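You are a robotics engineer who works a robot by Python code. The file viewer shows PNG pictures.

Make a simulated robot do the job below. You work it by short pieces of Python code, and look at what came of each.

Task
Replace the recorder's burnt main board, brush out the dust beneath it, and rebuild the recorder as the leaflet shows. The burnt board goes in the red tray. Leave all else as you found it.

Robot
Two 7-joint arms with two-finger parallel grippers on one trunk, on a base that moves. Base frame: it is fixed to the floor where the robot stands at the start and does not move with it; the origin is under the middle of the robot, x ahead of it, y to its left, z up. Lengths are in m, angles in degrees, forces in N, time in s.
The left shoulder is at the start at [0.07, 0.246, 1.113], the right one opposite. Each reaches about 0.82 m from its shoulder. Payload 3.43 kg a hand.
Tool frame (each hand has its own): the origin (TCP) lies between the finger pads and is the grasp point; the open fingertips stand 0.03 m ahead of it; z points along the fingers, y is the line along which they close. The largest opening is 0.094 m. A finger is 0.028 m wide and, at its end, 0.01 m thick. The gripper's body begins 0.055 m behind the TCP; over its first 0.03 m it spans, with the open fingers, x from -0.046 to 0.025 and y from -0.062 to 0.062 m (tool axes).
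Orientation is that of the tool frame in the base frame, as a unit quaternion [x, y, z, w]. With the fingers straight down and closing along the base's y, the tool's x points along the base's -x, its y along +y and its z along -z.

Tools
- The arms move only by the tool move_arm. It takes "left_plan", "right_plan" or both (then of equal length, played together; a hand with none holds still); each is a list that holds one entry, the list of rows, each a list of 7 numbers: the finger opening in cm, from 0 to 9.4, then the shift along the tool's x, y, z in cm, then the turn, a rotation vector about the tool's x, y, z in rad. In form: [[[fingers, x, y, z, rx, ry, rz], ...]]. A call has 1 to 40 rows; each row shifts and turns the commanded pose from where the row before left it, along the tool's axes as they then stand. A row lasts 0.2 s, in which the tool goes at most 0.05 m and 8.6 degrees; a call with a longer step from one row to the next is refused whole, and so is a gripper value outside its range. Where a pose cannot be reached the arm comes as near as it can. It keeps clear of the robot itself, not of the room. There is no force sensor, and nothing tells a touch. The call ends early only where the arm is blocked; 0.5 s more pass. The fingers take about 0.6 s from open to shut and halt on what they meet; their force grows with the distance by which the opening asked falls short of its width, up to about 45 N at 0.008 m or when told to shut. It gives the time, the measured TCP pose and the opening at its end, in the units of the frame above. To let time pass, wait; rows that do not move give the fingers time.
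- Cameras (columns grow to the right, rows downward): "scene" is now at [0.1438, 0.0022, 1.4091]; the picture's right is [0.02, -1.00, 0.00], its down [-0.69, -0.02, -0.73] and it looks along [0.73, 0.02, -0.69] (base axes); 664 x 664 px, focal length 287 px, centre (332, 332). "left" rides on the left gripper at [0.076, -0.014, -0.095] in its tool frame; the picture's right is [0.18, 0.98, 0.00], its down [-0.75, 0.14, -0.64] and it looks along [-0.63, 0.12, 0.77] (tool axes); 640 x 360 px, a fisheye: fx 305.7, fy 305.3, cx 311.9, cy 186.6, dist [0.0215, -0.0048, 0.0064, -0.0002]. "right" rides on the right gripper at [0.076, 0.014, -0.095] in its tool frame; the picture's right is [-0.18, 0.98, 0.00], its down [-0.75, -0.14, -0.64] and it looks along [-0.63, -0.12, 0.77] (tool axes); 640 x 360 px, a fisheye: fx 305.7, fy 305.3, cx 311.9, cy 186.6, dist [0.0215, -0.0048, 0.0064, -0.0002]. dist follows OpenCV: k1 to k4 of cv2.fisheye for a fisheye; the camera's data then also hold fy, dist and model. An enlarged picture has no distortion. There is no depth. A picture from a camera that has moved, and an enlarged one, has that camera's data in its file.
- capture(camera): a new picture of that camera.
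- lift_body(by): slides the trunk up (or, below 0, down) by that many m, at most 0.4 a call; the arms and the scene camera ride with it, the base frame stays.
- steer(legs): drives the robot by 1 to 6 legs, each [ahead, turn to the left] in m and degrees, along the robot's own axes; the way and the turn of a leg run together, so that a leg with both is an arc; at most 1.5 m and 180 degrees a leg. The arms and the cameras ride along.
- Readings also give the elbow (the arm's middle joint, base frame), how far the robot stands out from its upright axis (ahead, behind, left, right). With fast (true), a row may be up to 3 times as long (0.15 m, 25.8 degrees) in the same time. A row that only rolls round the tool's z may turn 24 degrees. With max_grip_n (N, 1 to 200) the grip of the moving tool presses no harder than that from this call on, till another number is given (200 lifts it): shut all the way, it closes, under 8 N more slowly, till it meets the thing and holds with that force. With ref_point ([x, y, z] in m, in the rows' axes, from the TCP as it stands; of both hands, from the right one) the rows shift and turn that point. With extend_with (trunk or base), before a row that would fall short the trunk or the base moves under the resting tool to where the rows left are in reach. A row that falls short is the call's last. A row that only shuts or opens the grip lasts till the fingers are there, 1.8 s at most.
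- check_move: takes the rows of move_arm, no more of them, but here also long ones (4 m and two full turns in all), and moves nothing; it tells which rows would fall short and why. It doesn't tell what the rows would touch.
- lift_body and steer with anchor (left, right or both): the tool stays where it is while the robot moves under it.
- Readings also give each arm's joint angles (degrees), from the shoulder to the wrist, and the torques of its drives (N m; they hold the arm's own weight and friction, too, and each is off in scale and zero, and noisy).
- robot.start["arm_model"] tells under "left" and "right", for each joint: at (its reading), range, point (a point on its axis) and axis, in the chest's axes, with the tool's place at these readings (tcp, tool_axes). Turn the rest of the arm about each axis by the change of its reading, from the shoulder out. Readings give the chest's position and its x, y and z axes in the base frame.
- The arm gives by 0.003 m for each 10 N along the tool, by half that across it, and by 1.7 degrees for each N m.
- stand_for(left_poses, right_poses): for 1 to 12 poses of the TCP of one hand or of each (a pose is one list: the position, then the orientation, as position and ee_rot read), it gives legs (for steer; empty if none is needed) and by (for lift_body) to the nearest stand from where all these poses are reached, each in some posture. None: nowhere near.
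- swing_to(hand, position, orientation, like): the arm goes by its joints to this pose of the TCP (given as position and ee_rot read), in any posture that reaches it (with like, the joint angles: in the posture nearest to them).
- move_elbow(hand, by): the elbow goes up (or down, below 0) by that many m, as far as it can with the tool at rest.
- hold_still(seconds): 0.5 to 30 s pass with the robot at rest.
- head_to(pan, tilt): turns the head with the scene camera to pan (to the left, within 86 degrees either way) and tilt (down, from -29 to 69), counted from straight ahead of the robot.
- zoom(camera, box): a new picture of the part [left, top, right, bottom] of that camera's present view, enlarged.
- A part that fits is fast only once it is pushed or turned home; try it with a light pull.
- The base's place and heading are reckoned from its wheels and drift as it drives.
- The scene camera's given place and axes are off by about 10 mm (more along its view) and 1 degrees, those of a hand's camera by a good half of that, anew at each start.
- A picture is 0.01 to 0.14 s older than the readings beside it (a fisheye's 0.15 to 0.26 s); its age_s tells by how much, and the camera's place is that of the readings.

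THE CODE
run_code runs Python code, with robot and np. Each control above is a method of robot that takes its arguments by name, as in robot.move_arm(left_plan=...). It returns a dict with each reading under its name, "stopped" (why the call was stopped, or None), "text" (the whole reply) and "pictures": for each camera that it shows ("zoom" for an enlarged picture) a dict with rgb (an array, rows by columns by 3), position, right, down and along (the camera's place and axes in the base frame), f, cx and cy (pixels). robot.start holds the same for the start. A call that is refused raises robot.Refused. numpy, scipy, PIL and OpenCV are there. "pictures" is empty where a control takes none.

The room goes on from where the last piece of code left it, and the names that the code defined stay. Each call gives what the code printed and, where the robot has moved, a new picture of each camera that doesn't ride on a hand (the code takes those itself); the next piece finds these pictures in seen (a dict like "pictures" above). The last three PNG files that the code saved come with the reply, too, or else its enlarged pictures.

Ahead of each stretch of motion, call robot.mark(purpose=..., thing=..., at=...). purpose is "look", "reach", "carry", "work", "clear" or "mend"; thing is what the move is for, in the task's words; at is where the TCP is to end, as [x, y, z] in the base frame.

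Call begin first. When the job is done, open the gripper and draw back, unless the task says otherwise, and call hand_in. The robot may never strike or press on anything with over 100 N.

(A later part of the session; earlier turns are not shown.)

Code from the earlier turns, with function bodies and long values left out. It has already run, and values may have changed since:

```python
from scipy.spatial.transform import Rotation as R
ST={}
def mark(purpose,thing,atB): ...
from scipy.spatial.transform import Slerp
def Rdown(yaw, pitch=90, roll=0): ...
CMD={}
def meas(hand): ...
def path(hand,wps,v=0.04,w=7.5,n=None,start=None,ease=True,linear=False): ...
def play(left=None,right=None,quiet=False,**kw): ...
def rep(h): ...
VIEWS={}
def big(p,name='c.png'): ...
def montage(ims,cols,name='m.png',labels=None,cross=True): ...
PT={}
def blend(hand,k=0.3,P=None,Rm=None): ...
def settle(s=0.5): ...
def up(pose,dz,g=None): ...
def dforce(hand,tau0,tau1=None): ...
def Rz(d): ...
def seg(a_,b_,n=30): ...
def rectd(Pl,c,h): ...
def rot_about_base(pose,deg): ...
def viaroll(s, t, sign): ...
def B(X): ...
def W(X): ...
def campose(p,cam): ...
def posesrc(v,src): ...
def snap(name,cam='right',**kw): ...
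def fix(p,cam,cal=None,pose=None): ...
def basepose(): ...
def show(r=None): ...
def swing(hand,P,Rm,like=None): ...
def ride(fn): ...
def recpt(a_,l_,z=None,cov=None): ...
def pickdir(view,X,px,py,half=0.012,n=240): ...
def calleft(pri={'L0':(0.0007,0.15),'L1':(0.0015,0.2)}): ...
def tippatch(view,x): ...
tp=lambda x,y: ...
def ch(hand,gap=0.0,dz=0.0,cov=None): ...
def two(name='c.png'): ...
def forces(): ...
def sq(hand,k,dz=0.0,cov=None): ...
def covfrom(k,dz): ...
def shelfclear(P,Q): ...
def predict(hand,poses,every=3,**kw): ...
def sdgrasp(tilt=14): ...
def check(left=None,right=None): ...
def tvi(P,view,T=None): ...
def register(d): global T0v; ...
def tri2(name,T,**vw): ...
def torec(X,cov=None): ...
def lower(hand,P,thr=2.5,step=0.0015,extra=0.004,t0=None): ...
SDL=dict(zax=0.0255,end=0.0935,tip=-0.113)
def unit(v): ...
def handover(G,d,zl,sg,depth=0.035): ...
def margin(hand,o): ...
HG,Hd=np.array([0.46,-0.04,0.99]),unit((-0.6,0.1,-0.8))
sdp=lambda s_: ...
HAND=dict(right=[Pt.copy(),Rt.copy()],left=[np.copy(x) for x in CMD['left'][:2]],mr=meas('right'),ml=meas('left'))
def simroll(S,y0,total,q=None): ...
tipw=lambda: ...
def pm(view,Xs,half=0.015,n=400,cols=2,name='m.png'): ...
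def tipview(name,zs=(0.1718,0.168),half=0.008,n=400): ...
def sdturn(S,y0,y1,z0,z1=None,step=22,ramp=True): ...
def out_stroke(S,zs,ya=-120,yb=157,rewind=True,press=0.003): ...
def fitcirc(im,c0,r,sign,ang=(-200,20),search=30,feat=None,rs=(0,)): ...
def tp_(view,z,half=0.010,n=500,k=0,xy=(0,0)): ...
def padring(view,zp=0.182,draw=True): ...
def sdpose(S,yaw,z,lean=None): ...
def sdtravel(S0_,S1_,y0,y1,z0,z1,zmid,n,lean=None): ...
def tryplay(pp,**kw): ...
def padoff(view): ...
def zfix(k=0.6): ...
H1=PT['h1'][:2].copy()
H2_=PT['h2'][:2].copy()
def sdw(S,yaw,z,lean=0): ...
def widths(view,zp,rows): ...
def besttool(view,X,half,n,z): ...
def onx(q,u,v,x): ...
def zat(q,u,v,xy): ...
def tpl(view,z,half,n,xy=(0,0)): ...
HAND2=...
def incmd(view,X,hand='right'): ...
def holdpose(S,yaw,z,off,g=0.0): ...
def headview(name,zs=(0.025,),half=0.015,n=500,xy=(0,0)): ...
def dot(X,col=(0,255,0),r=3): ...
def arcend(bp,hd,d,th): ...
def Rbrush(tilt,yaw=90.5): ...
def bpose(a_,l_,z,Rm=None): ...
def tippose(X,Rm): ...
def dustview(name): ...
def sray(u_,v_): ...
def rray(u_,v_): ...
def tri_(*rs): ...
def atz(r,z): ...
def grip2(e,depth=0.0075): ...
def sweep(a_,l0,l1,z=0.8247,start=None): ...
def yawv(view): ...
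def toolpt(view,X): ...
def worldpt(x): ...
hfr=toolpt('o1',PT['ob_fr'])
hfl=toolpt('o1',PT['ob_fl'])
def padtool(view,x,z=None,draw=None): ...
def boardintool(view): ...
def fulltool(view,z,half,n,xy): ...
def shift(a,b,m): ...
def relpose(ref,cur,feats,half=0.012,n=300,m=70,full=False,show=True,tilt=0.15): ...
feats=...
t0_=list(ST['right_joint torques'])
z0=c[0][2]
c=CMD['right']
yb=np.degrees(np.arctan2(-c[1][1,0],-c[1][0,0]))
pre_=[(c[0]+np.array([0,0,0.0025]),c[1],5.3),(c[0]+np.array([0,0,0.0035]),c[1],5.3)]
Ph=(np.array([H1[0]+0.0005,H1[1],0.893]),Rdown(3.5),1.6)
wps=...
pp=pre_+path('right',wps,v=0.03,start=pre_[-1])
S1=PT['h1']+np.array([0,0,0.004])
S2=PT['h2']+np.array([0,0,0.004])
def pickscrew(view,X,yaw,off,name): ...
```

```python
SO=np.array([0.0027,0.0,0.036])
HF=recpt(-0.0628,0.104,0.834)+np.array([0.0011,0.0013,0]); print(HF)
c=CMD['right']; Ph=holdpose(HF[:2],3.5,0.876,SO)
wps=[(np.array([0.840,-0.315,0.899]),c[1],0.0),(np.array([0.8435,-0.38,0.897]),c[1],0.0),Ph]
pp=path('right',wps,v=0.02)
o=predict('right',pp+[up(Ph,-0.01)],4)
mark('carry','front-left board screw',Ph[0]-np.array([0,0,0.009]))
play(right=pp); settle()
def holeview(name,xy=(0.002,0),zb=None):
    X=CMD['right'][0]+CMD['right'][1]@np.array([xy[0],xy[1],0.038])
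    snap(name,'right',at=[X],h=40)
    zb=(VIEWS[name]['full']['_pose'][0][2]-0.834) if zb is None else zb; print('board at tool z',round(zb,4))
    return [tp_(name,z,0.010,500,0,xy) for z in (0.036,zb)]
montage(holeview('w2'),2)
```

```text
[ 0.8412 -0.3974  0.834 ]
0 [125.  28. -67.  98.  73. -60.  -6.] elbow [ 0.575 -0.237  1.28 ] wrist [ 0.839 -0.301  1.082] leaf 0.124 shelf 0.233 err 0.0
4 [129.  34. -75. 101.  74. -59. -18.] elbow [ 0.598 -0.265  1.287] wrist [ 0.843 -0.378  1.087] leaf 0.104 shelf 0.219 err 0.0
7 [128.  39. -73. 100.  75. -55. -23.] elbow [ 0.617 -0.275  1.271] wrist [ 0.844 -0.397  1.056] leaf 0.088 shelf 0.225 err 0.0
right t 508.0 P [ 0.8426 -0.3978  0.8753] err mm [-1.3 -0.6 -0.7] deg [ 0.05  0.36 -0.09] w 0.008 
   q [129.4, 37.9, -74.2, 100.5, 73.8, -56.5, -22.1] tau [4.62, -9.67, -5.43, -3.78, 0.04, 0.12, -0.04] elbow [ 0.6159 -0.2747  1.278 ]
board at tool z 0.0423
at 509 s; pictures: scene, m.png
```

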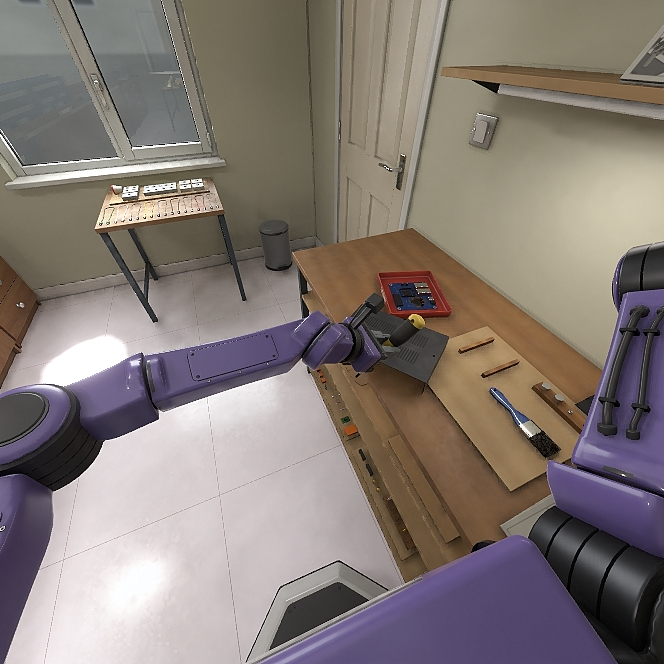

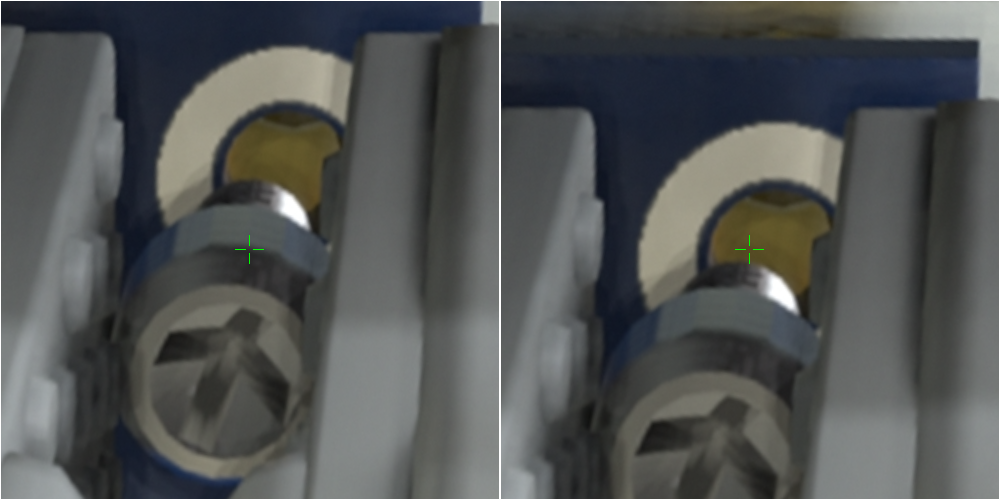

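```python
c=CMD['right']; P=c[0]+c[1]@np.array([-0.00104,0.00092,0]); 
def at(z): Q=P.copy(); Q[2]=z; return (Q,c[1],0.0)
play(right=[at(0.8735),at(0.8715)],quiet=True); settle()
ims=holeview('w3'); t0_=list(ST['right_joint torques'])
montage(ims,2)
```

```text
board at tool z 0.037
at 510 s; pictures: scene, m.png
```

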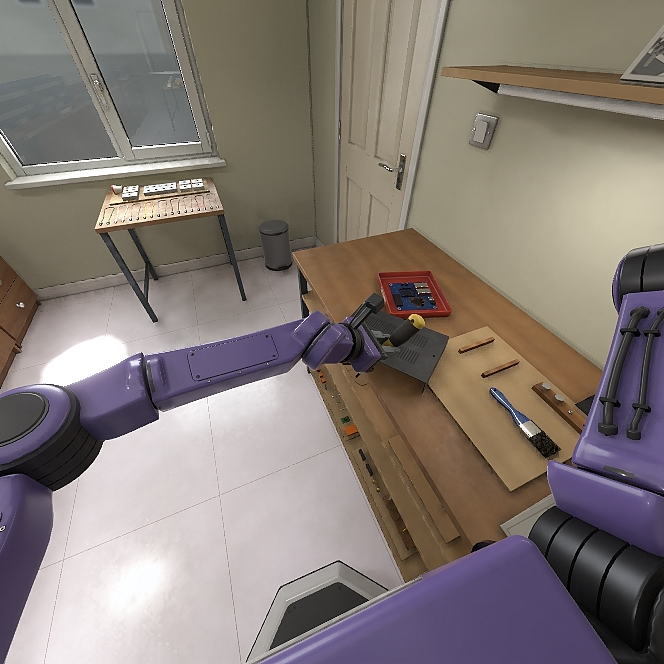

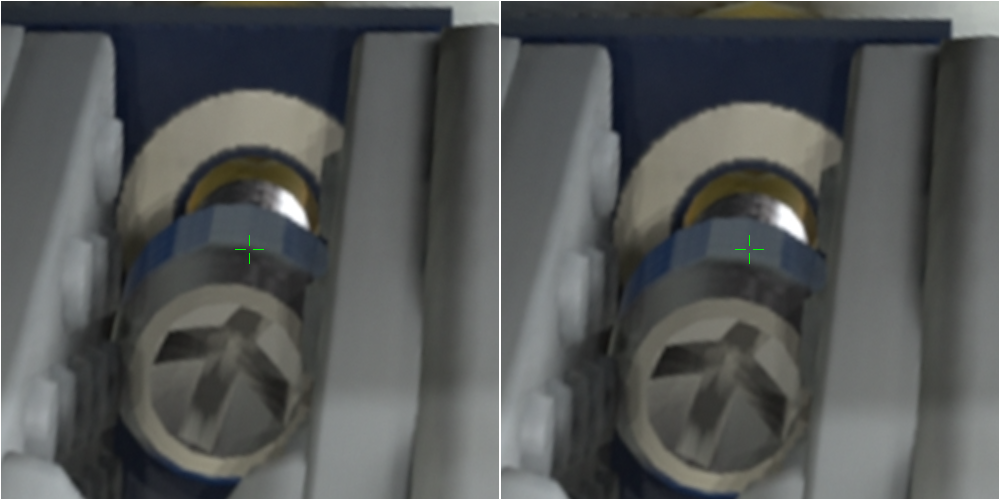

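```python
P=P+c[1]@np.array([-0.0002,0,0])
for z in (0.869,0.8678,0.8668,0.8658):
    play(right=[at(z)],quiet=True)
    F_=dforce('right',t0_); print(z,np.round(F_,1),round(meas('right')[0][2],4))
    if F_[2]<-2.2: break
settle()
montage(holeview('w4')+[tp_('w4',0.026,0.010,500,0,(0.002,0))],3)
```

```text
0.869 [0.2 0.1 0.6] 0.8685
0.8678 [ 1.4  0.2 -1.6] 0.8684
0.8668 [ 2.1 -0.  -4.4] 0.8684
board at tool z 0.034
at 512 s; pictures: scene, m.png
```

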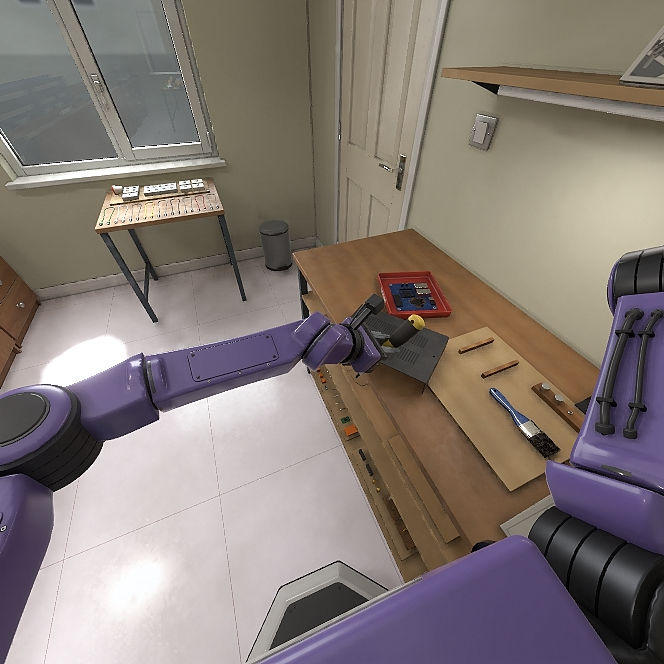

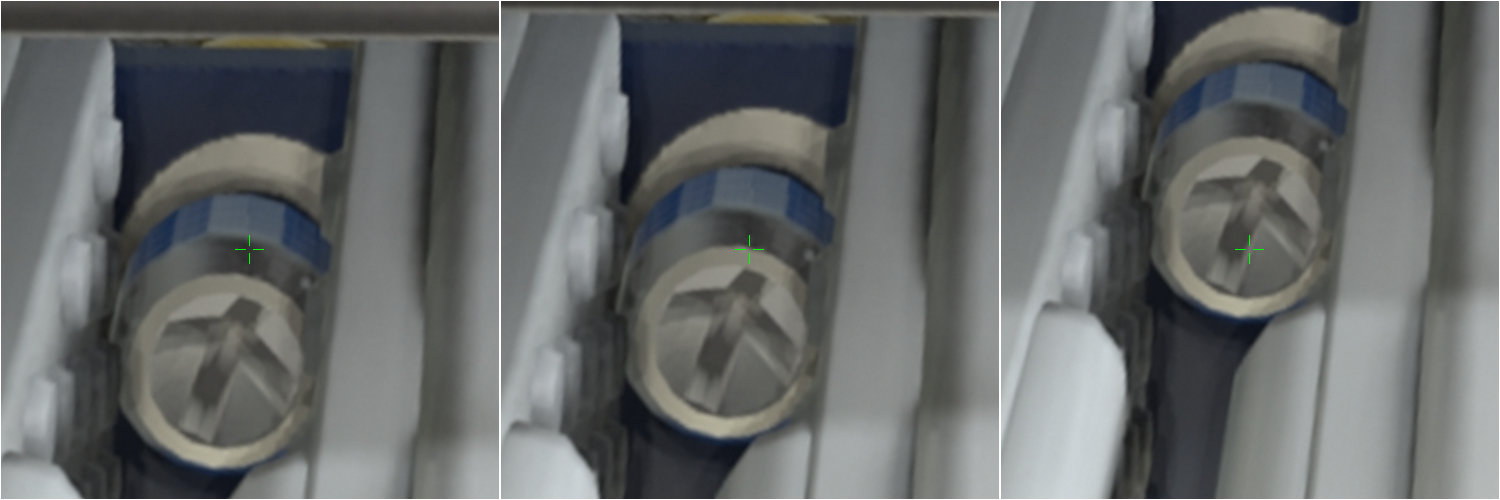

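```python
mark('clear','front-left board screw',P+np.array([0,0,0.02]))
q0_=at(0.8678)
play(right=[q0_,(q0_[0],q0_[1],1.5),(q0_[0]+np.array([0,0,0.003]),q0_[1],1.5),(q0_[0]+np.array([0,0,0.016]),q0_[1],1.5),(q0_[0]+np.array([0,0.001,0.028]),q0_[1],1.5)],quiet=True)
settle()
snap('w5','right',at=[HF],h=35)
pm('w5',[HF,HF+np.array([0,0,0.007])],0.012,480)
```

```text
at 514 s; pictures: scene, m.png
```

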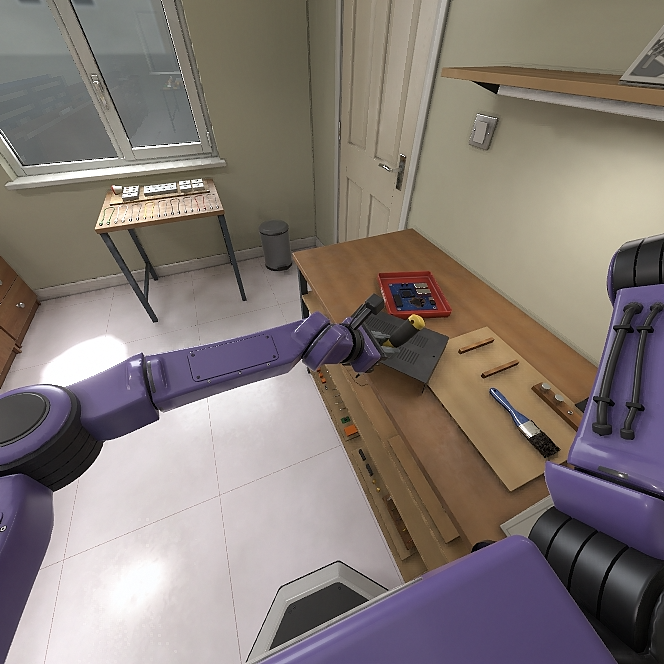

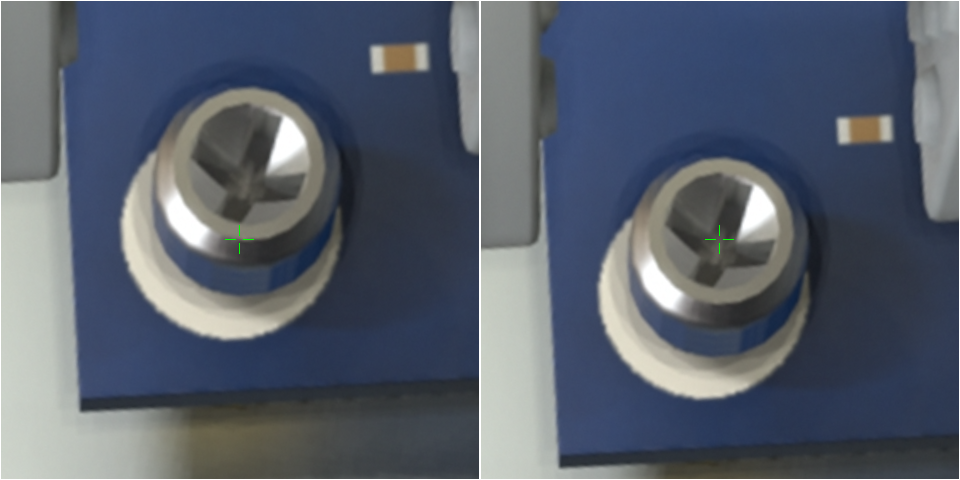

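```python
SO2=np.array([0.0075,0,0.026]); c=CMD['right']
Ph=holdpose(H2_,-86.5,0.893,SO2,1.6)
wps=[(np.array([0.845,-0.385,0.915]),Rdown(-8),1.6),(np.array([0.84,-0.31,0.92]),Rdown(-55),1.6),(Ph[0]+np.array([0,-0.002,0.012]),Rdown(-84),1.6),Ph]
pp=path('right',wps,v=0.03,w=8)
HR=recpt(0.057,-0.031,0.834)+np.array([0.0019,0.002,0]); print(HR)
nxt=path('right',[(np.array([0.9,-0.42,0.92]),Ph[1],0),holdpose(HR[:2],-86.5,0.867,SO2)],start=Ph)
o=predict('right',pp+nxt,3)
```

```text
[ 0.9697 -0.5243  0.834 ]
0 [130.  34. -77. 101.  74. -60. -16.] elbow [ 0.602 -0.268  1.289] wrist [ 0.845 -0.392  1.094] leaf 0.107 shelf 0.214 err 0.0
3 [128.  30. -76. 101.  76. -64.  12.] elbow [ 0.585 -0.252  1.29 ] wrist [ 0.844 -0.364  1.108] leaf 0.116 shelf 0.213 err 0.0
6 [125.  26. -73. 100.  77. -66.  40.] elbow [ 0.569 -0.234  1.285] wrist [ 0.841 -0.325  1.11 ] leaf 0.126 shelf 0.218 err 0.0
9 [122.  23. -70.  98.  79. -67.  68.] elbow [ 0.557 -0.22   1.277] wrist [ 0.838 -0.288  1.107] leaf 0.139 shelf 0.225 err 0.0
12 [118.  23. -66.  95.  81. -65.  88.] elbow [ 0.556 -0.21   1.26 ] wrist [ 0.836 -0.267  1.083] leaf 0.142 shelf 0.244 err 0.0
15 [122.  33. -76.  94.  80. -69.  79.] elbow [ 0.597 -0.247  1.267] wrist [ 0.871 -0.358  1.107] leaf 0.125 shelf 0.209 err 0.0
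18 [125.  50. -84.  81.  80. -74.  73.] elbow [ 0.654 -0.309  1.243] wrist [ 0.921 -0.457  1.103] leaf 0.126 shelf 0.195 err 0.0
21 [124.  71. -83.  57.  79. -77.  76.] elbow [ 0.694 -0.39   1.184] wrist [ 0.97  -0.532  1.057] leaf 0.095 shelf 0.231 err 0.0
at 514 s; pictures: none, as the robot has not moved
```

```python
SO2=np.array([-0.0068,0,0.026]); c=CMD['right']
Ph=holdpose(H2_,93.5,0.893,SO2,1.6)
wps=[(np.array([0.845,-0.385,0.915]),Rdown(14),1.6),(np.array([0.84,-0.315,0.92]),Rdown(60),1.6),(Ph[0]+np.array([0,-0.002,0.012]),Rdown(91),1.6),Ph]
pp=path('right',wps,v=0.03,w=8)
nxt=path('right',[(np.array([0.9,-0.42,0.92]),Ph[1],0),holdpose(HR[:2],93.5,0.867,SO2)],start=Ph)
o=predict('right',pp+nxt,4)
mark('reach','rear-right board screw',Ph[0])
play(right=pp); settle()
snap('x0','right',at=[S2],h=40)
pm('x0',[S2,PT['h1']],0.012,480)
```

```text
0 [131.  34. -77. 101.  74. -60. -23.] elbow [ 0.602 -0.269  1.291] wrist [ 0.845 -0.392  1.095] leaf 0.108 shelf 0.213 err 0.0
4 [132.  30. -74. 101.  69. -60. -45.] elbow [ 0.585 -0.262  1.304] wrist [ 0.843 -0.351  1.109] leaf 0.121 shelf 0.209 err 0.0
8 [133.  27. -69.  99.  64. -58. -67.] elbow [ 0.573 -0.255  1.309] wrist [ 0.839 -0.302  1.109] leaf 0.135 shelf 0.211 err 0.0
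12 [131.  29. -62.  95.  59. -54. -87.] elbow [ 0.579 -0.252  1.298] wrist [ 0.836 -0.266  1.083] leaf 0.141 shelf 0.224 err 0.0
16 [140.  40. -78.  91.  59. -60. -99.] elbow [ 0.623 -0.31   1.302] wrist [ 0.886 -0.392  1.11 ] leaf 0.138 shelf 0.185 err 0.0
20 [ 146.   66.  -91.   63.   61.  -69. -102.] elbow [ 0.688 -0.397  1.224] wrist [ 0.96  -0.517  1.069] leaf 0.123 shelf 0.206 err 0.0001
21 [ 146.   71.  -92.   57.   62.  -71. -101.] elbow [ 0.694 -0.411  1.205] wrist [ 0.97  -0.531  1.057] leaf 0.111 shelf 0.219 err 0.0
right t 516.9 P [ 0.834  -0.2651  0.8939] err mm [-2.1  0.8  0.9] deg [ 0.03 -0.16  0.06] w 0.0159 
   q [130.9, 28.7, -62.1, 95.5, 60.2, -54.7, -87.2] tau [8.77, -10.05, -4.6, -4.34, 0.07, 0.08, 0.05] elbow [ 0.5746 -0.2501  1.2969]
at 517 s; pictures: scene, m.png
```

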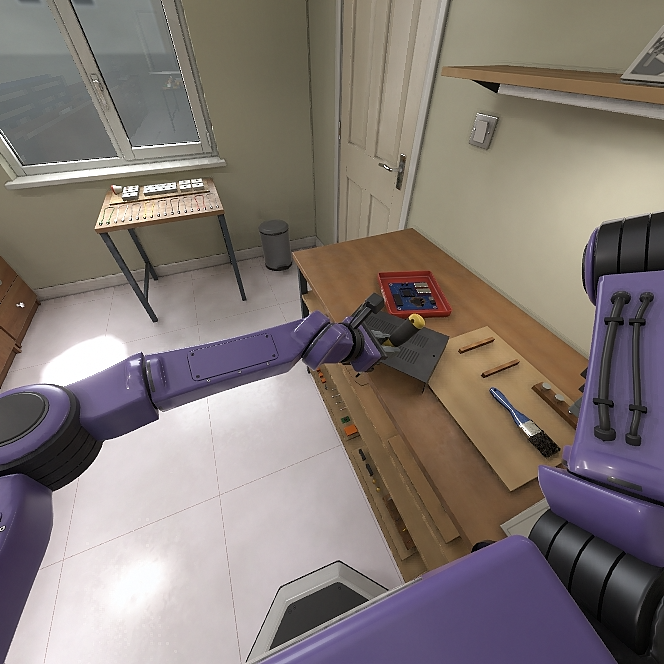

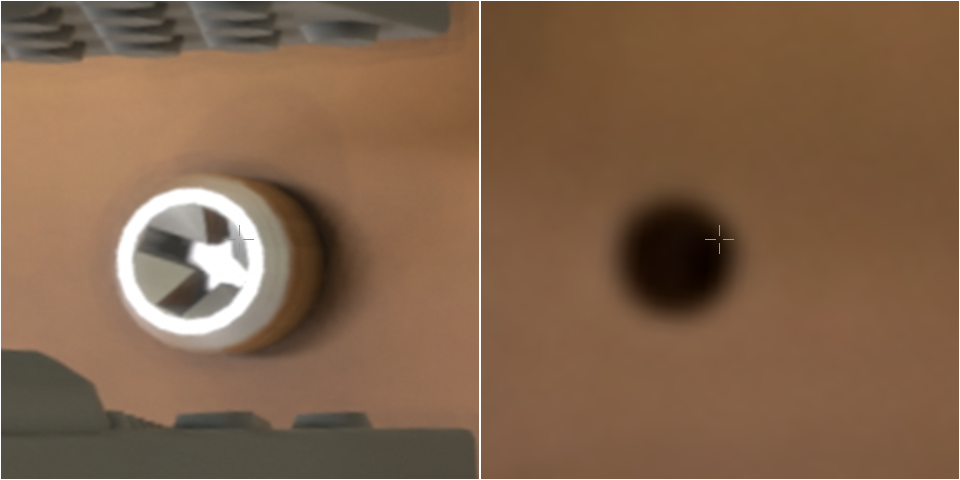

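```python
pickscrew('x0',S2+np.array([-0.00105,0.0025,0]),93.5,np.array([-0.0060,0,0.026]),'x1')
```

```text
0.8721 [ 0.1  0.2 -4.4] 0.873
right t 520.1 P [ 0.8367 -0.2632  0.873 ] err mm [-0.3 -0.   0.3] deg [0.   0.   0.06] w 0.0083 
   q [128.7, 31.0, -59.6, 93.7, 59.9, -52.6, -87.4] tau [8.3, -8.64, -3.94, -3.54, 0.09, 0.18, -0.05] elbow [ 0.5855 -0.251   1.2851]
right t 521.8 P [ 0.8377 -0.2635  0.8853] err mm [ 0.7 -0.3  0.6] deg [0.   0.   0.06] w 0.0082 
   q [130.2, 29.9, -60.9, 94.4, 59.5, -53.7, -86.8] tau [8.64, -10.12, -4.47, -4.36, -0.03, -0.02, 0.04] elbow [ 0.5821 -0.2501  1.2904]
at 523 s; pictures: scene, m.png
```

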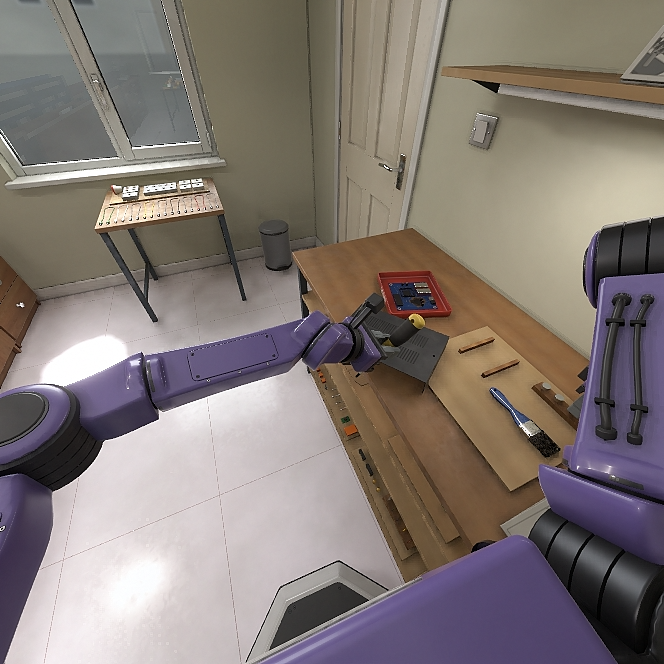

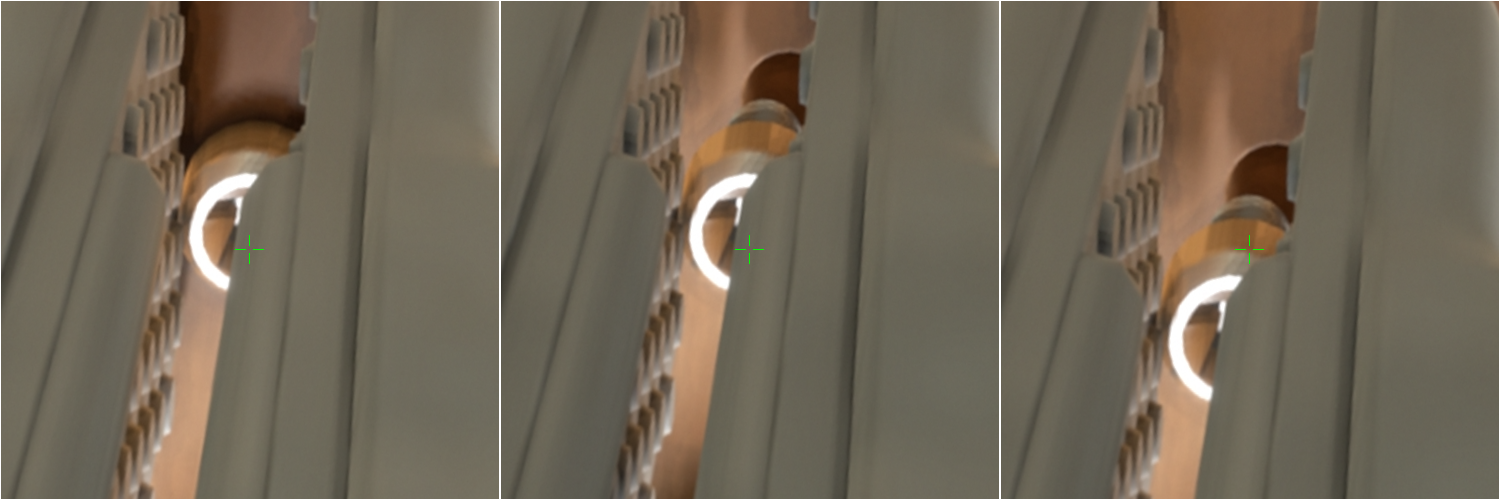

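```python
SO2=np.array([-0.0049,0,0.036]); c=CMD['right']
Ph=holdpose(HR[:2],93.5,0.876,SO2)
wps=[(np.array([0.846,-0.29,0.912]),c[1],0.0),(np.array([0.885,-0.385,0.923]),c[1],0.0),(np.array([0.958,-0.51,0.912]),c[1],0.0),(Ph[0]+np.array([0,0,0.012]),c[1],0.0),Ph]
pp=path('right',wps,v=0.03)
for P,Rm,g in pp: print(np.round(P+Rm@SO2,3),end=' ')
mark('carry','rear-right board screw',Ph[0]-np.array([0,0,0.009]))
play(right=pp); settle()
montage(holeview('x2',xy=(-0.004,0)),2)
```

```text
[ 0.839 -0.267  0.861] [ 0.846 -0.287  0.876] [ 0.855 -0.311  0.881] [ 0.866 -0.337  0.885] [ 0.877 -0.364  0.887] [ 0.889 -0.389  0.887] [ 0.903 -0.415  0.886] [ 0.918 -0.44   0.885] [ 0.933 -0.465  0.883] [ 0.947 -0.488  0.88 ] [ 0.959 -0.508  0.875] [ 0.97  -0.524  0.854] [ 0.97  -0.524  0.84 ] right t 525.7 P [ 0.9688 -0.5298  0.8755] err mm [-1.2 -0.6 -0.5] deg [0.   0.   0.06] w 0.0082 
   q [148.9, 70.0, -93.9, 58.0, 60.6, -70.9, -100.7] tau [-1.41, -17.7, -3.68, -5.31, -0.02, 0.08, -0.06] elbow [ 0.6887 -0.4115  1.2124]
board at tool z 0.0418
at 526 s; pictures: scene, m.png
```

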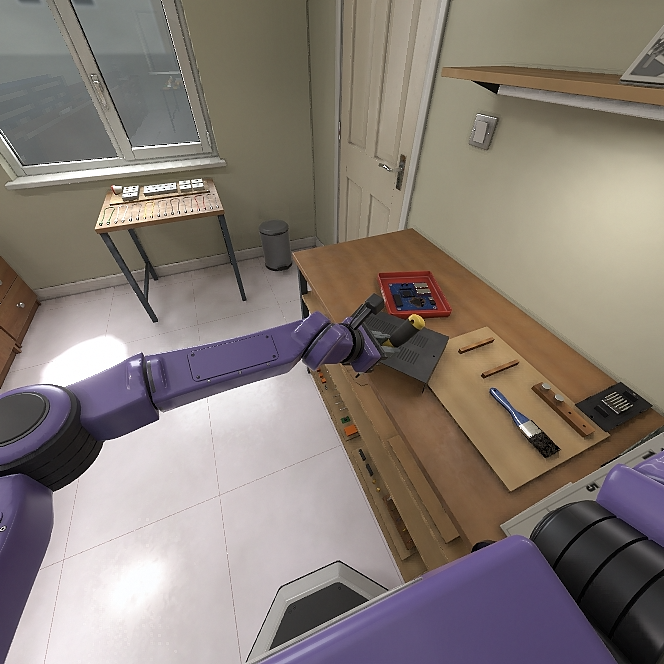

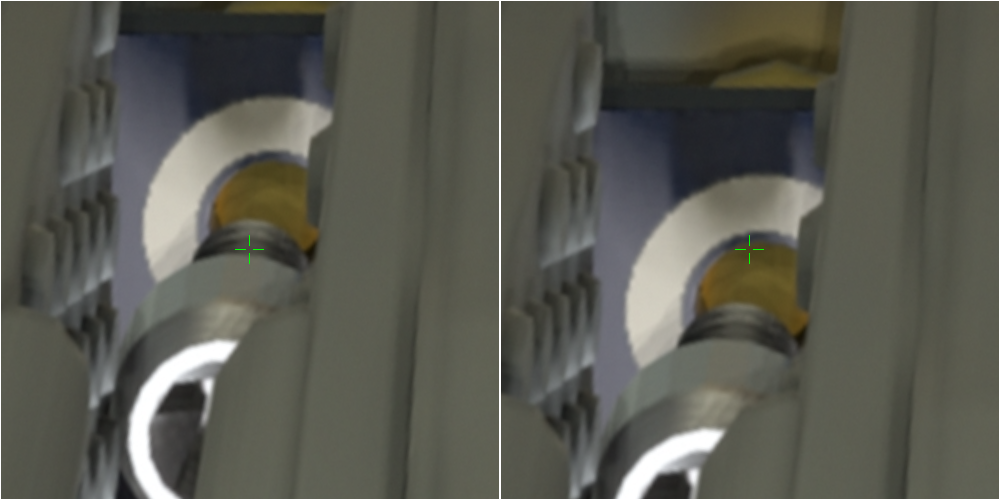

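```python
c=CMD['right']; P=c[0]+c[1]@np.array([-0.0015,0.00058,0])
play(right=[at(0.8738),at(0.8718)],quiet=True); settle()
ims=holeview('x3',xy=(-0.004,0)); t0_=list(ST['right_joint torques'])
montage(ims,2)
```

```text
board at tool z 0.0366
at 527 s; pictures: scene, m.png
```

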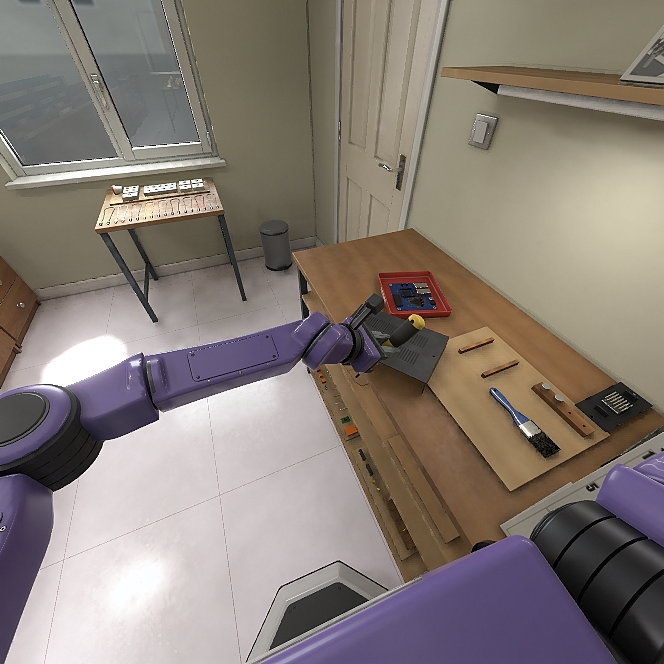

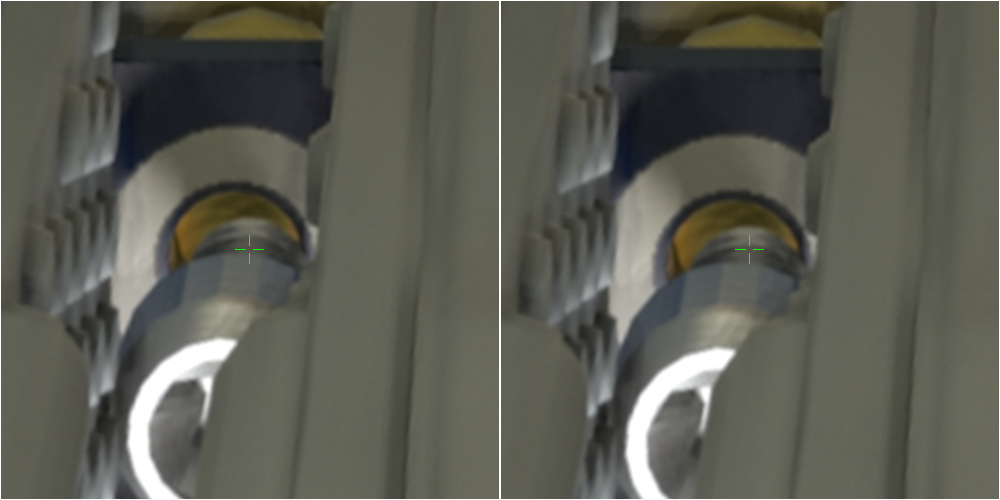

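```python
P=P+c[1]@np.array([-0.0001,-0.00055,0])
play(right=[at(0.8712)],quiet=True)
for z in (0.8695,0.8683,0.8673,0.8663,0.8653):
    play(right=[at(z)],quiet=True)
    F_=dforce('right',t0_); print(z,np.round(F_,1),round(meas('right')[0][2],4))
    if F_[2]<-2.2: break
settle()
montage(holeview('x4',xy=(-0.004,0))+[tp_('x4',0.026,0.010,500,0,(-0.004,0))],3)
```

```text
0.8695 [ 0.9 -0.4 -1.8] 0.8694
0.8683 [ 2.   0.3 -2.1] 0.8688
0.8673 [ 2.3  0.1 -3.6] 0.8688
board at tool z 0.0345
at 530 s; pictures: scene, m.png
```

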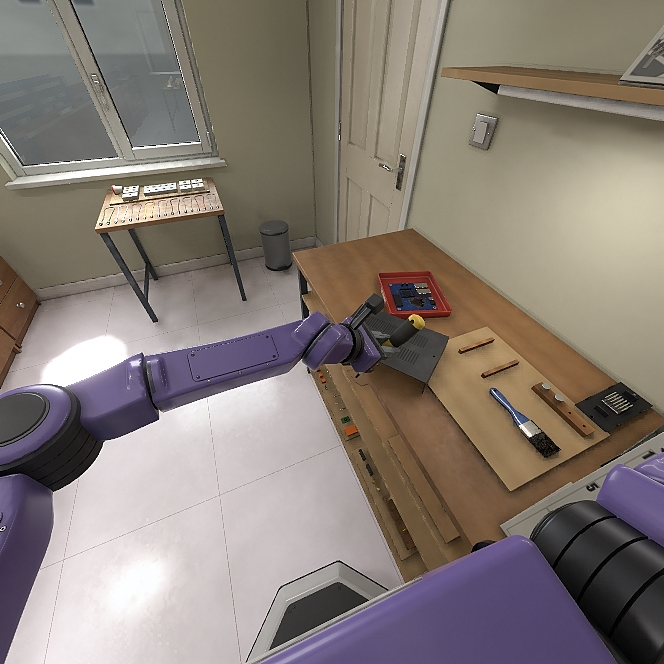

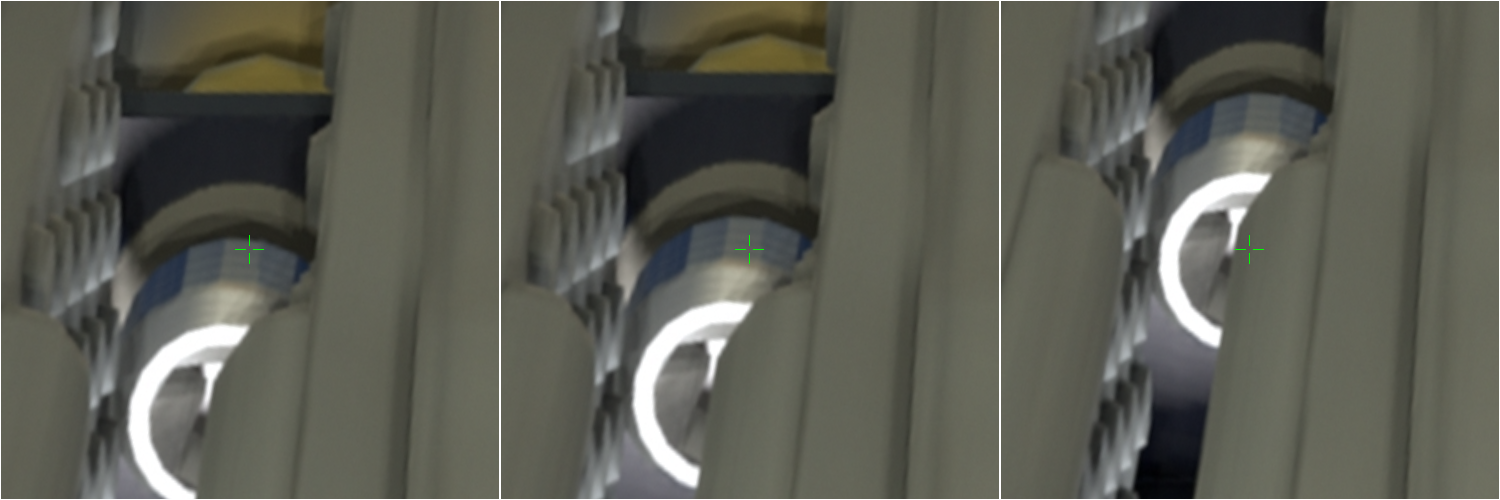

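```python
mark('clear','rear-right board screw',P+np.array([0,0,0.03]))
q0_=at(0.8683)
play(right=[q0_,(q0_[0],q0_[1],1.45),(q0_[0]+np.array([0,0,0.003]),q0_[1],1.45),(q0_[0]+np.array([0,0,0.016]),q0_[1],1.45),(q0_[0]+np.array([-0.001,0,0.030]),q0_[1],1.45)],quiet=True)
settle()
snap('x5','right',at=[HR],h=35)
pm('x5',[HR,HR+np.array([0,0,0.007])],0.012,480)
snap('y0L','left',at=[CMD['left'][0]+CMD['left'][1]@np.array([0,0,0.024])],h=60)
montage([tpl(v,0.024,0.05,500) for v in ('s0L','y0L')],2,'a.png')
rep('left'); print(HAND2)
```

```text
left t 531.9 P [ 0.4393 -0.038   1.0079] err mm [ 0.2 -0.5  1.6] deg [ 0.26  0.31 -0.12] w 0.0252 
   q [91.9, -0.8, 82.6, 82.1, 73.0, 33.2, -7.3] tau [16.85, 0.63, 11.3, 1.0, -0.22, -0.72, 0.28] elbow [-0.0413 -0.1341  1.1558]
{'left': [array([ 0.4387, -0.0435,  1.0037]), array([[ 0.597 ,  0.0774,  0.7985],
       [-0.0995, -0.9805,  0.1695],
       [ 0.796 , -0.1806, -0.5777]]), 0.0], 'right': [array([ 0.4976, -0.0465,  1.0453]), array([[-0.0774,  0.8047, -0.5886],
       [ 0.9805,  0.1684,  0.1013],
       [ 0.1806, -0.5693, -0.802 ]]), 0.0], 'ml': (array([ 0.4397, -0.0425,  1.008 ]), array([[ 0.5943,  0.0816,  0.8001],
       [-0.0996, -0.9797,  0.1739],
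       [ 0.798 , -0.183 , -0.5741]])), 'mr': (array([ 0.4967, -0.0445,  1.0432]), array([[-0.0755,  0.8048, -0.5887],
       [ 0.9816,  0.1638,  0.098 ],
       [ 0.1753, -0.5704, -0.8024]]))}
at 532 s; pictures: scene, m.png, a.png
```

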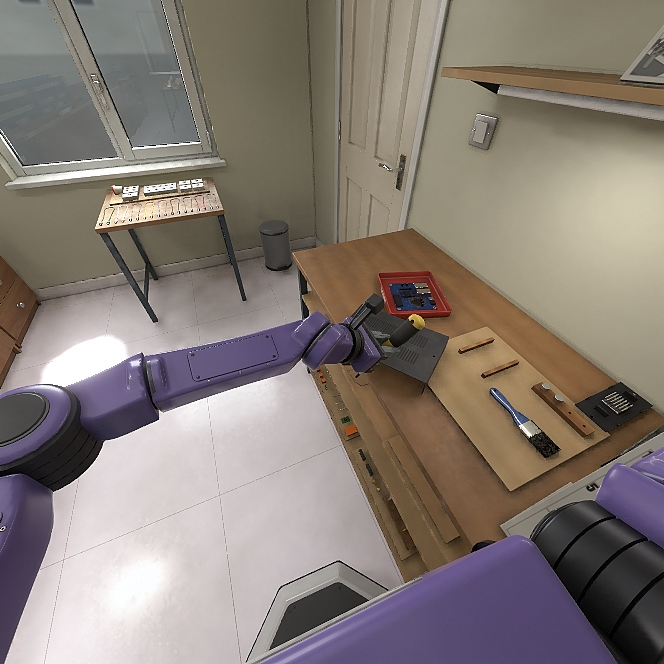

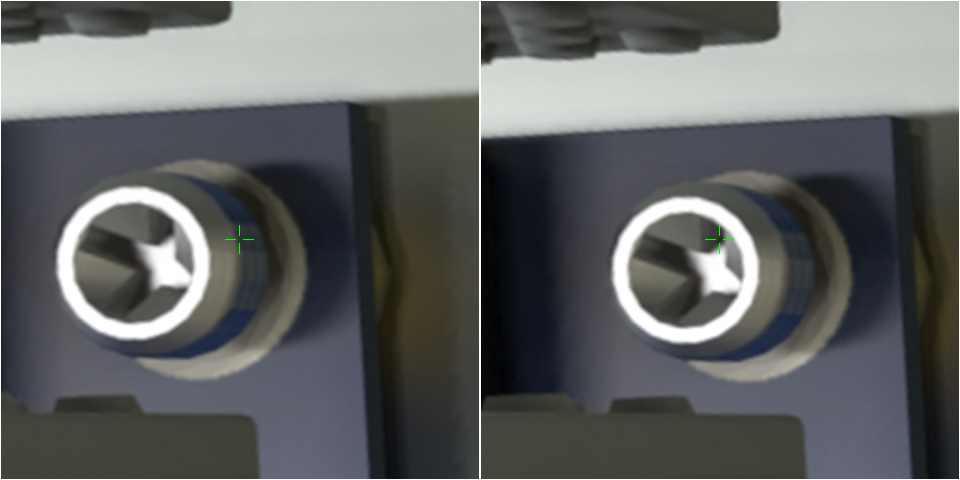

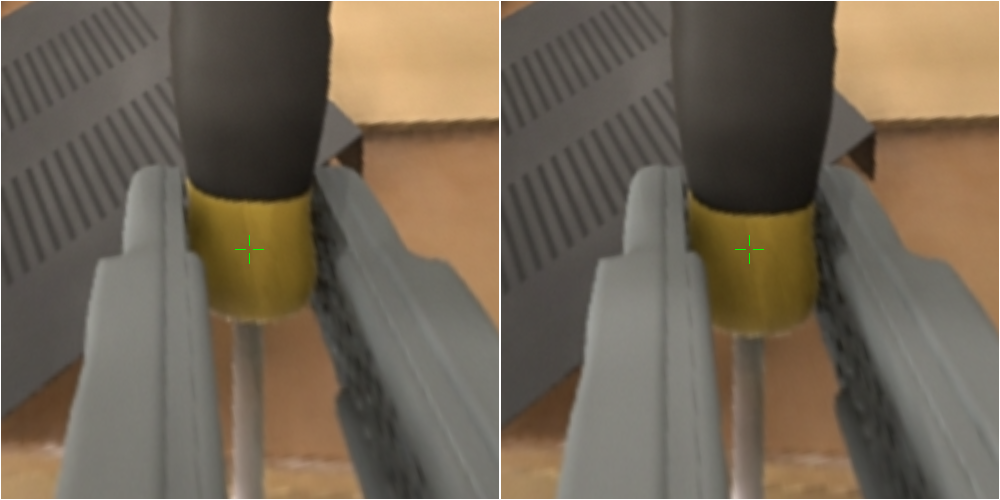

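```python
blend('right',0.5)
Pl0,Rl0=HAND2['ml']; Pr0,Rr0=HAND2['mr']; Pl1,Rl1=meas('left')[:2]
Rt_=Rl1@Rl0.T@Rr0; Pt_=Pl1+Rl1@Rl0.T@(Pr0-Pl0)+Rt_[:,2]*0.0055
print(Pt_,Rt_)
Rmid=Slerp([0,1],R.from_matrix([Rdown(-55),Rt_]))(0.6).as_matrix()
c=CMD['right']
wps=[(np.array([0.955,-0.505,0.94]),Rdown(80),2.0),(np.array([0.84,-0.32,1.02]),Rdown(15),4.0),(np.array([0.70,-0.165,1.085]),Rdown(-50),4.6),(np.array([0.60,-0.085,1.115]),Rmid,4.6),(Pt_-Rt_[:,2]*0.085,Rt_,4.6)]
pp=path('right',wps,v=0.04,w=8.0); pp2=path('right',[(Pt_,Rt_,4.6)],v=0.025,start=pp[-1])
o=predict('right',pp+pp2,3); check(right=pp+pp2)
```

```text
[ 0.4931 -0.0395  1.0388] [[-0.075   0.8064 -0.5867]
 [ 0.982   0.1619  0.097 ]
 [ 0.1732 -0.5688 -0.804 ]]
0 [149.  65. -96.  62.  62. -73. -97.] elbow [ 0.684 -0.398  1.238] wrist [ 0.965 -0.522  1.102] leaf 0.138 shelf 0.192 err 0.0
3 [145.  50. -93.  76.  64. -74. -73.] elbow [ 0.653 -0.352  1.285] wrist [ 0.937 -0.473  1.153] leaf 0.169 shelf 0.157 err 0.0
6 [139.  36. -87.  88.  66. -74. -47.] elbow [ 0.607 -0.299  1.315] wrist [ 0.896 -0.405  1.181] leaf 0.177 shelf 0.142 err 0.0
9 [135.  22. -83.  98.  69. -76. -18.] elbow [ 0.55  -0.255  1.331] wrist [ 0.851 -0.335  1.204] leaf 0.184 shelf 0.142 err 0.0
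12 [133.  10. -80. 103.  72. -80.  13.] elbow [ 0.492 -0.229  1.339] wrist [ 0.806 -0.277  1.228] leaf 0.202 shelf 0.137 err 0.0
15 [132.  -2. -78. 107.  75. -85.  45.] elbow [ 0.435 -0.216  1.341] wrist [ 0.759 -0.223  1.251] leaf 0.232 shelf 0.147 err 0.0
18 [132. -13. -75. 108.  78. -90.  79.] elbow [ 0.378 -0.215  1.339] wrist [ 0.704 -0.168  1.274] leaf 0.277 shelf 0.165 err 0.0
21 [ 139.  -13.  -64.   99.   83. -109.  119.] elbow [ 0.378 -0.236  1.361] wrist [ 0.681 -0.107  1.294] leaf 0.28 shelf 0.172 err 0.0
24 [ 144.   -8.  -50.   97.   94. -115.  146.] elbow [ 0.396 -0.249  1.375] wrist [ 0.659 -0.07   1.269] leaf 0.28 shelf 0.204 err 0.0
27 [ 142.  -10.  -47.  101.   97. -111.  145.] elbow [ 0.385 -0.242  1.368] wrist [ 0.636 -0.063  1.234] leaf 0.28 shelf 0.243 err 0.0
30 [ 139.  -14.  -43.  105.  100. -106.  140.] elbow [ 0.364 -0.229  1.352] wrist [ 0.605 -0.058  1.191] leaf 0.28 shelf 0.294 err 0.0
every row is in reach
at 532 s; pictures: scene
```

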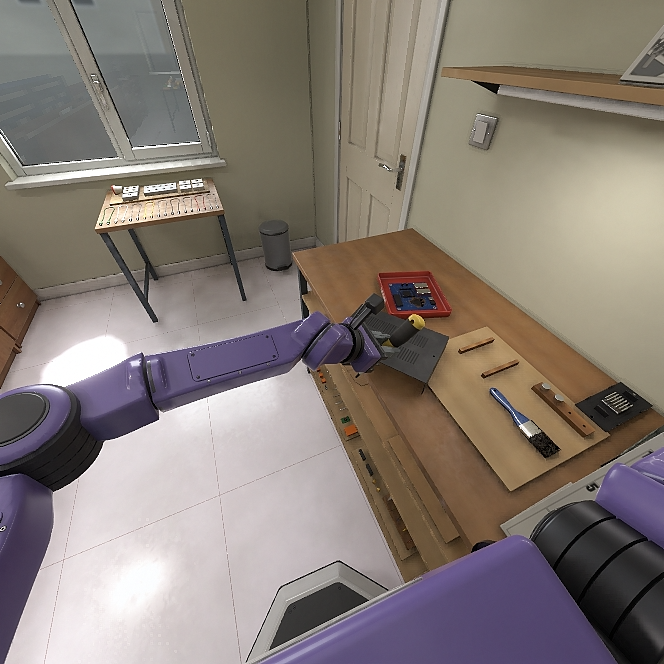

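```python
import inspect
mark('reach','screwdriver',Pt_)
r=play(right=pp+pp2)
rep('left')
snap('z0','right',at=[Pt_+Rt_[:,2]*0.03],h=120)
from PIL import Image
Image.fromarray(VIEWS['z0']['full']['rgb']).resize((1280,720),Image.LANCZOS).save('z0.png')
```

```text
right t 538.5 P [ 0.4949 -0.0391  1.0382] err mm [ 1.8  0.4 -0.6] deg [-0.09 -0.15  0.16] w 0.0458 
   q [141.1, -11.2, -40.5, 104.8, 95.2, -101.7, 140.0] tau [13.44, -3.47, -3.99, -5.02, 0.38, -0.08, -0.08] elbow [ 0.3756 -0.2373  1.3593]
left t 538.5 P [ 0.4392 -0.0378  1.0077] err mm [ 0.1 -0.3  1.4] deg [ 0.26  0.31 -0.12] w 0.0252 
   q [91.9, -0.8, 82.6, 82.1, 73.0, 33.2, -7.3] tau [17.15, 0.61, 11.46, 1.04, -0.17, -0.71, 0.24] elbow [-0.0413 -0.1341  1.1558]
at 539 s; pictures: scene, z0.png
```

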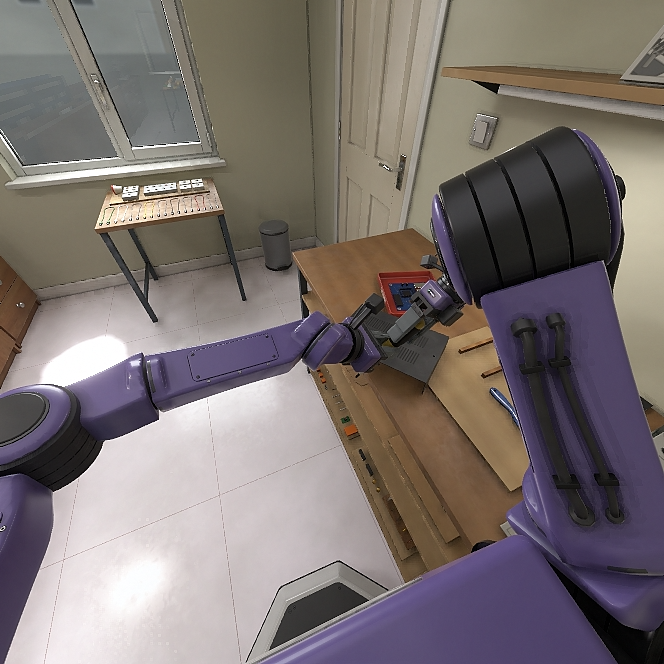

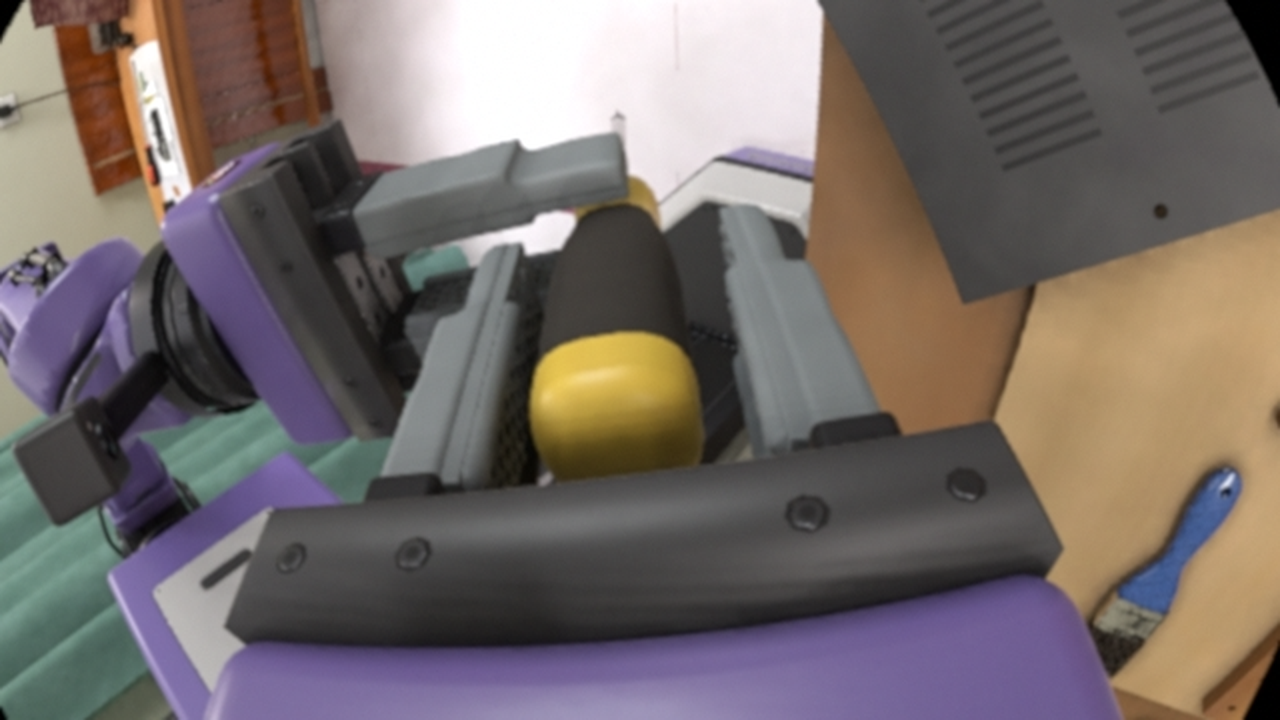

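```python
print(HAND); print(HAND2); print(SDL); print(HG)
for n_ in ['s0','t0','g0','g1','j0','j1']:
    v=VIEWS[n_]; print(n_,v['w'],np.round(v['pose'][0],4),len(v['tiles']))
ims=[np.array(Image.fromarray(VIEWS[n_]['full']['rgb'][30:280,180:450]).resize((648,600),Image.LANCZOS)) for n_ in ['s0','t0','z0','j1']]
montage(ims,2,'m.png',labels=['s0','t0','z0','j1'],cross=False)
```

```text
{'right': [array([ 0.4946, -0.046 ,  1.0413]), array([[-0.0774,  0.8047, -0.5886],
       [ 0.9805,  0.1684,  0.1013],
       [ 0.1806, -0.5693, -0.802 ]])], 'left': [array([ 0.4396, -0.0443,  1.0047]), array([[ 0.597 ,  0.0774,  0.7985],
       [-0.0995, -0.9805,  0.1695],
       [ 0.796 , -0.1806, -0.5777]])], 'mr': (array([ 0.4952, -0.0447,  1.0406]), array([[-0.0741,  0.8045, -0.5893],
       [ 0.981 ,  0.1651,  0.1021],
       [ 0.1794, -0.5706, -0.8014]])), 'ml': (array([ 0.4387, -0.044 ,  1.0086]), array([[ 0.5923,  0.0811,  0.8016],
       [-0.0986, -0.9801,  0.172 ],
       [ 0.7997, -0.1809, -0.5726]]))}
{'left': [array([ 0.4387, -0.0435,  1.0037]), array([[ 0.597 ,  0.0774,  0.7985],
       [-0.0995, -0.9805,  0.1695],
       [ 0.796 , -0.1806, -0.5777]]), 0.0], 'right': [array([ 0.4976, -0.0465,  1.0453]), array([[-0.0774,  0.8047, -0.5886],
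       [ 0.9805,  0.1684,  0.1013],
       [ 0.1806, -0.5693, -0.802 ]]), 0.0], 'ml': (array([ 0.4397, -0.0425,  1.008 ]), array([[ 0.5943,  0.0816,  0.8001],
       [-0.0996, -0.9797,  0.1739],
       [ 0.798 , -0.183 , -0.5741]])), 'mr': (array([ 0.4967, -0.0445,  1.0432]), array([[-0.0755,  0.8048, -0.5887],
       [ 0.9816,  0.1638,  0.098 ],
       [ 0.1753, -0.5704, -0.8024]]))}
{'zax': 0.0255, 'end': 0.0935, 'tip': -0.113}
[ 0.46 -0.04  0.99]
s0 0.054 [ 0.5471 -0.0536  1.1026] 5
t0 0.03 [ 0.4952 -0.0454  1.0407] 1
g0 0.03 [ 0.8399 -0.3993  1.02  ] 4
g1 0.03 [ 0.8397 -0.3981  1.0067] 1
j0 0.0294 [ 0.8356 -0.257   1.034 ] 3
j1 0.0294 [ 0.8356 -0.257   1.034 ] 3
at 539 s; pictures: m.png
```

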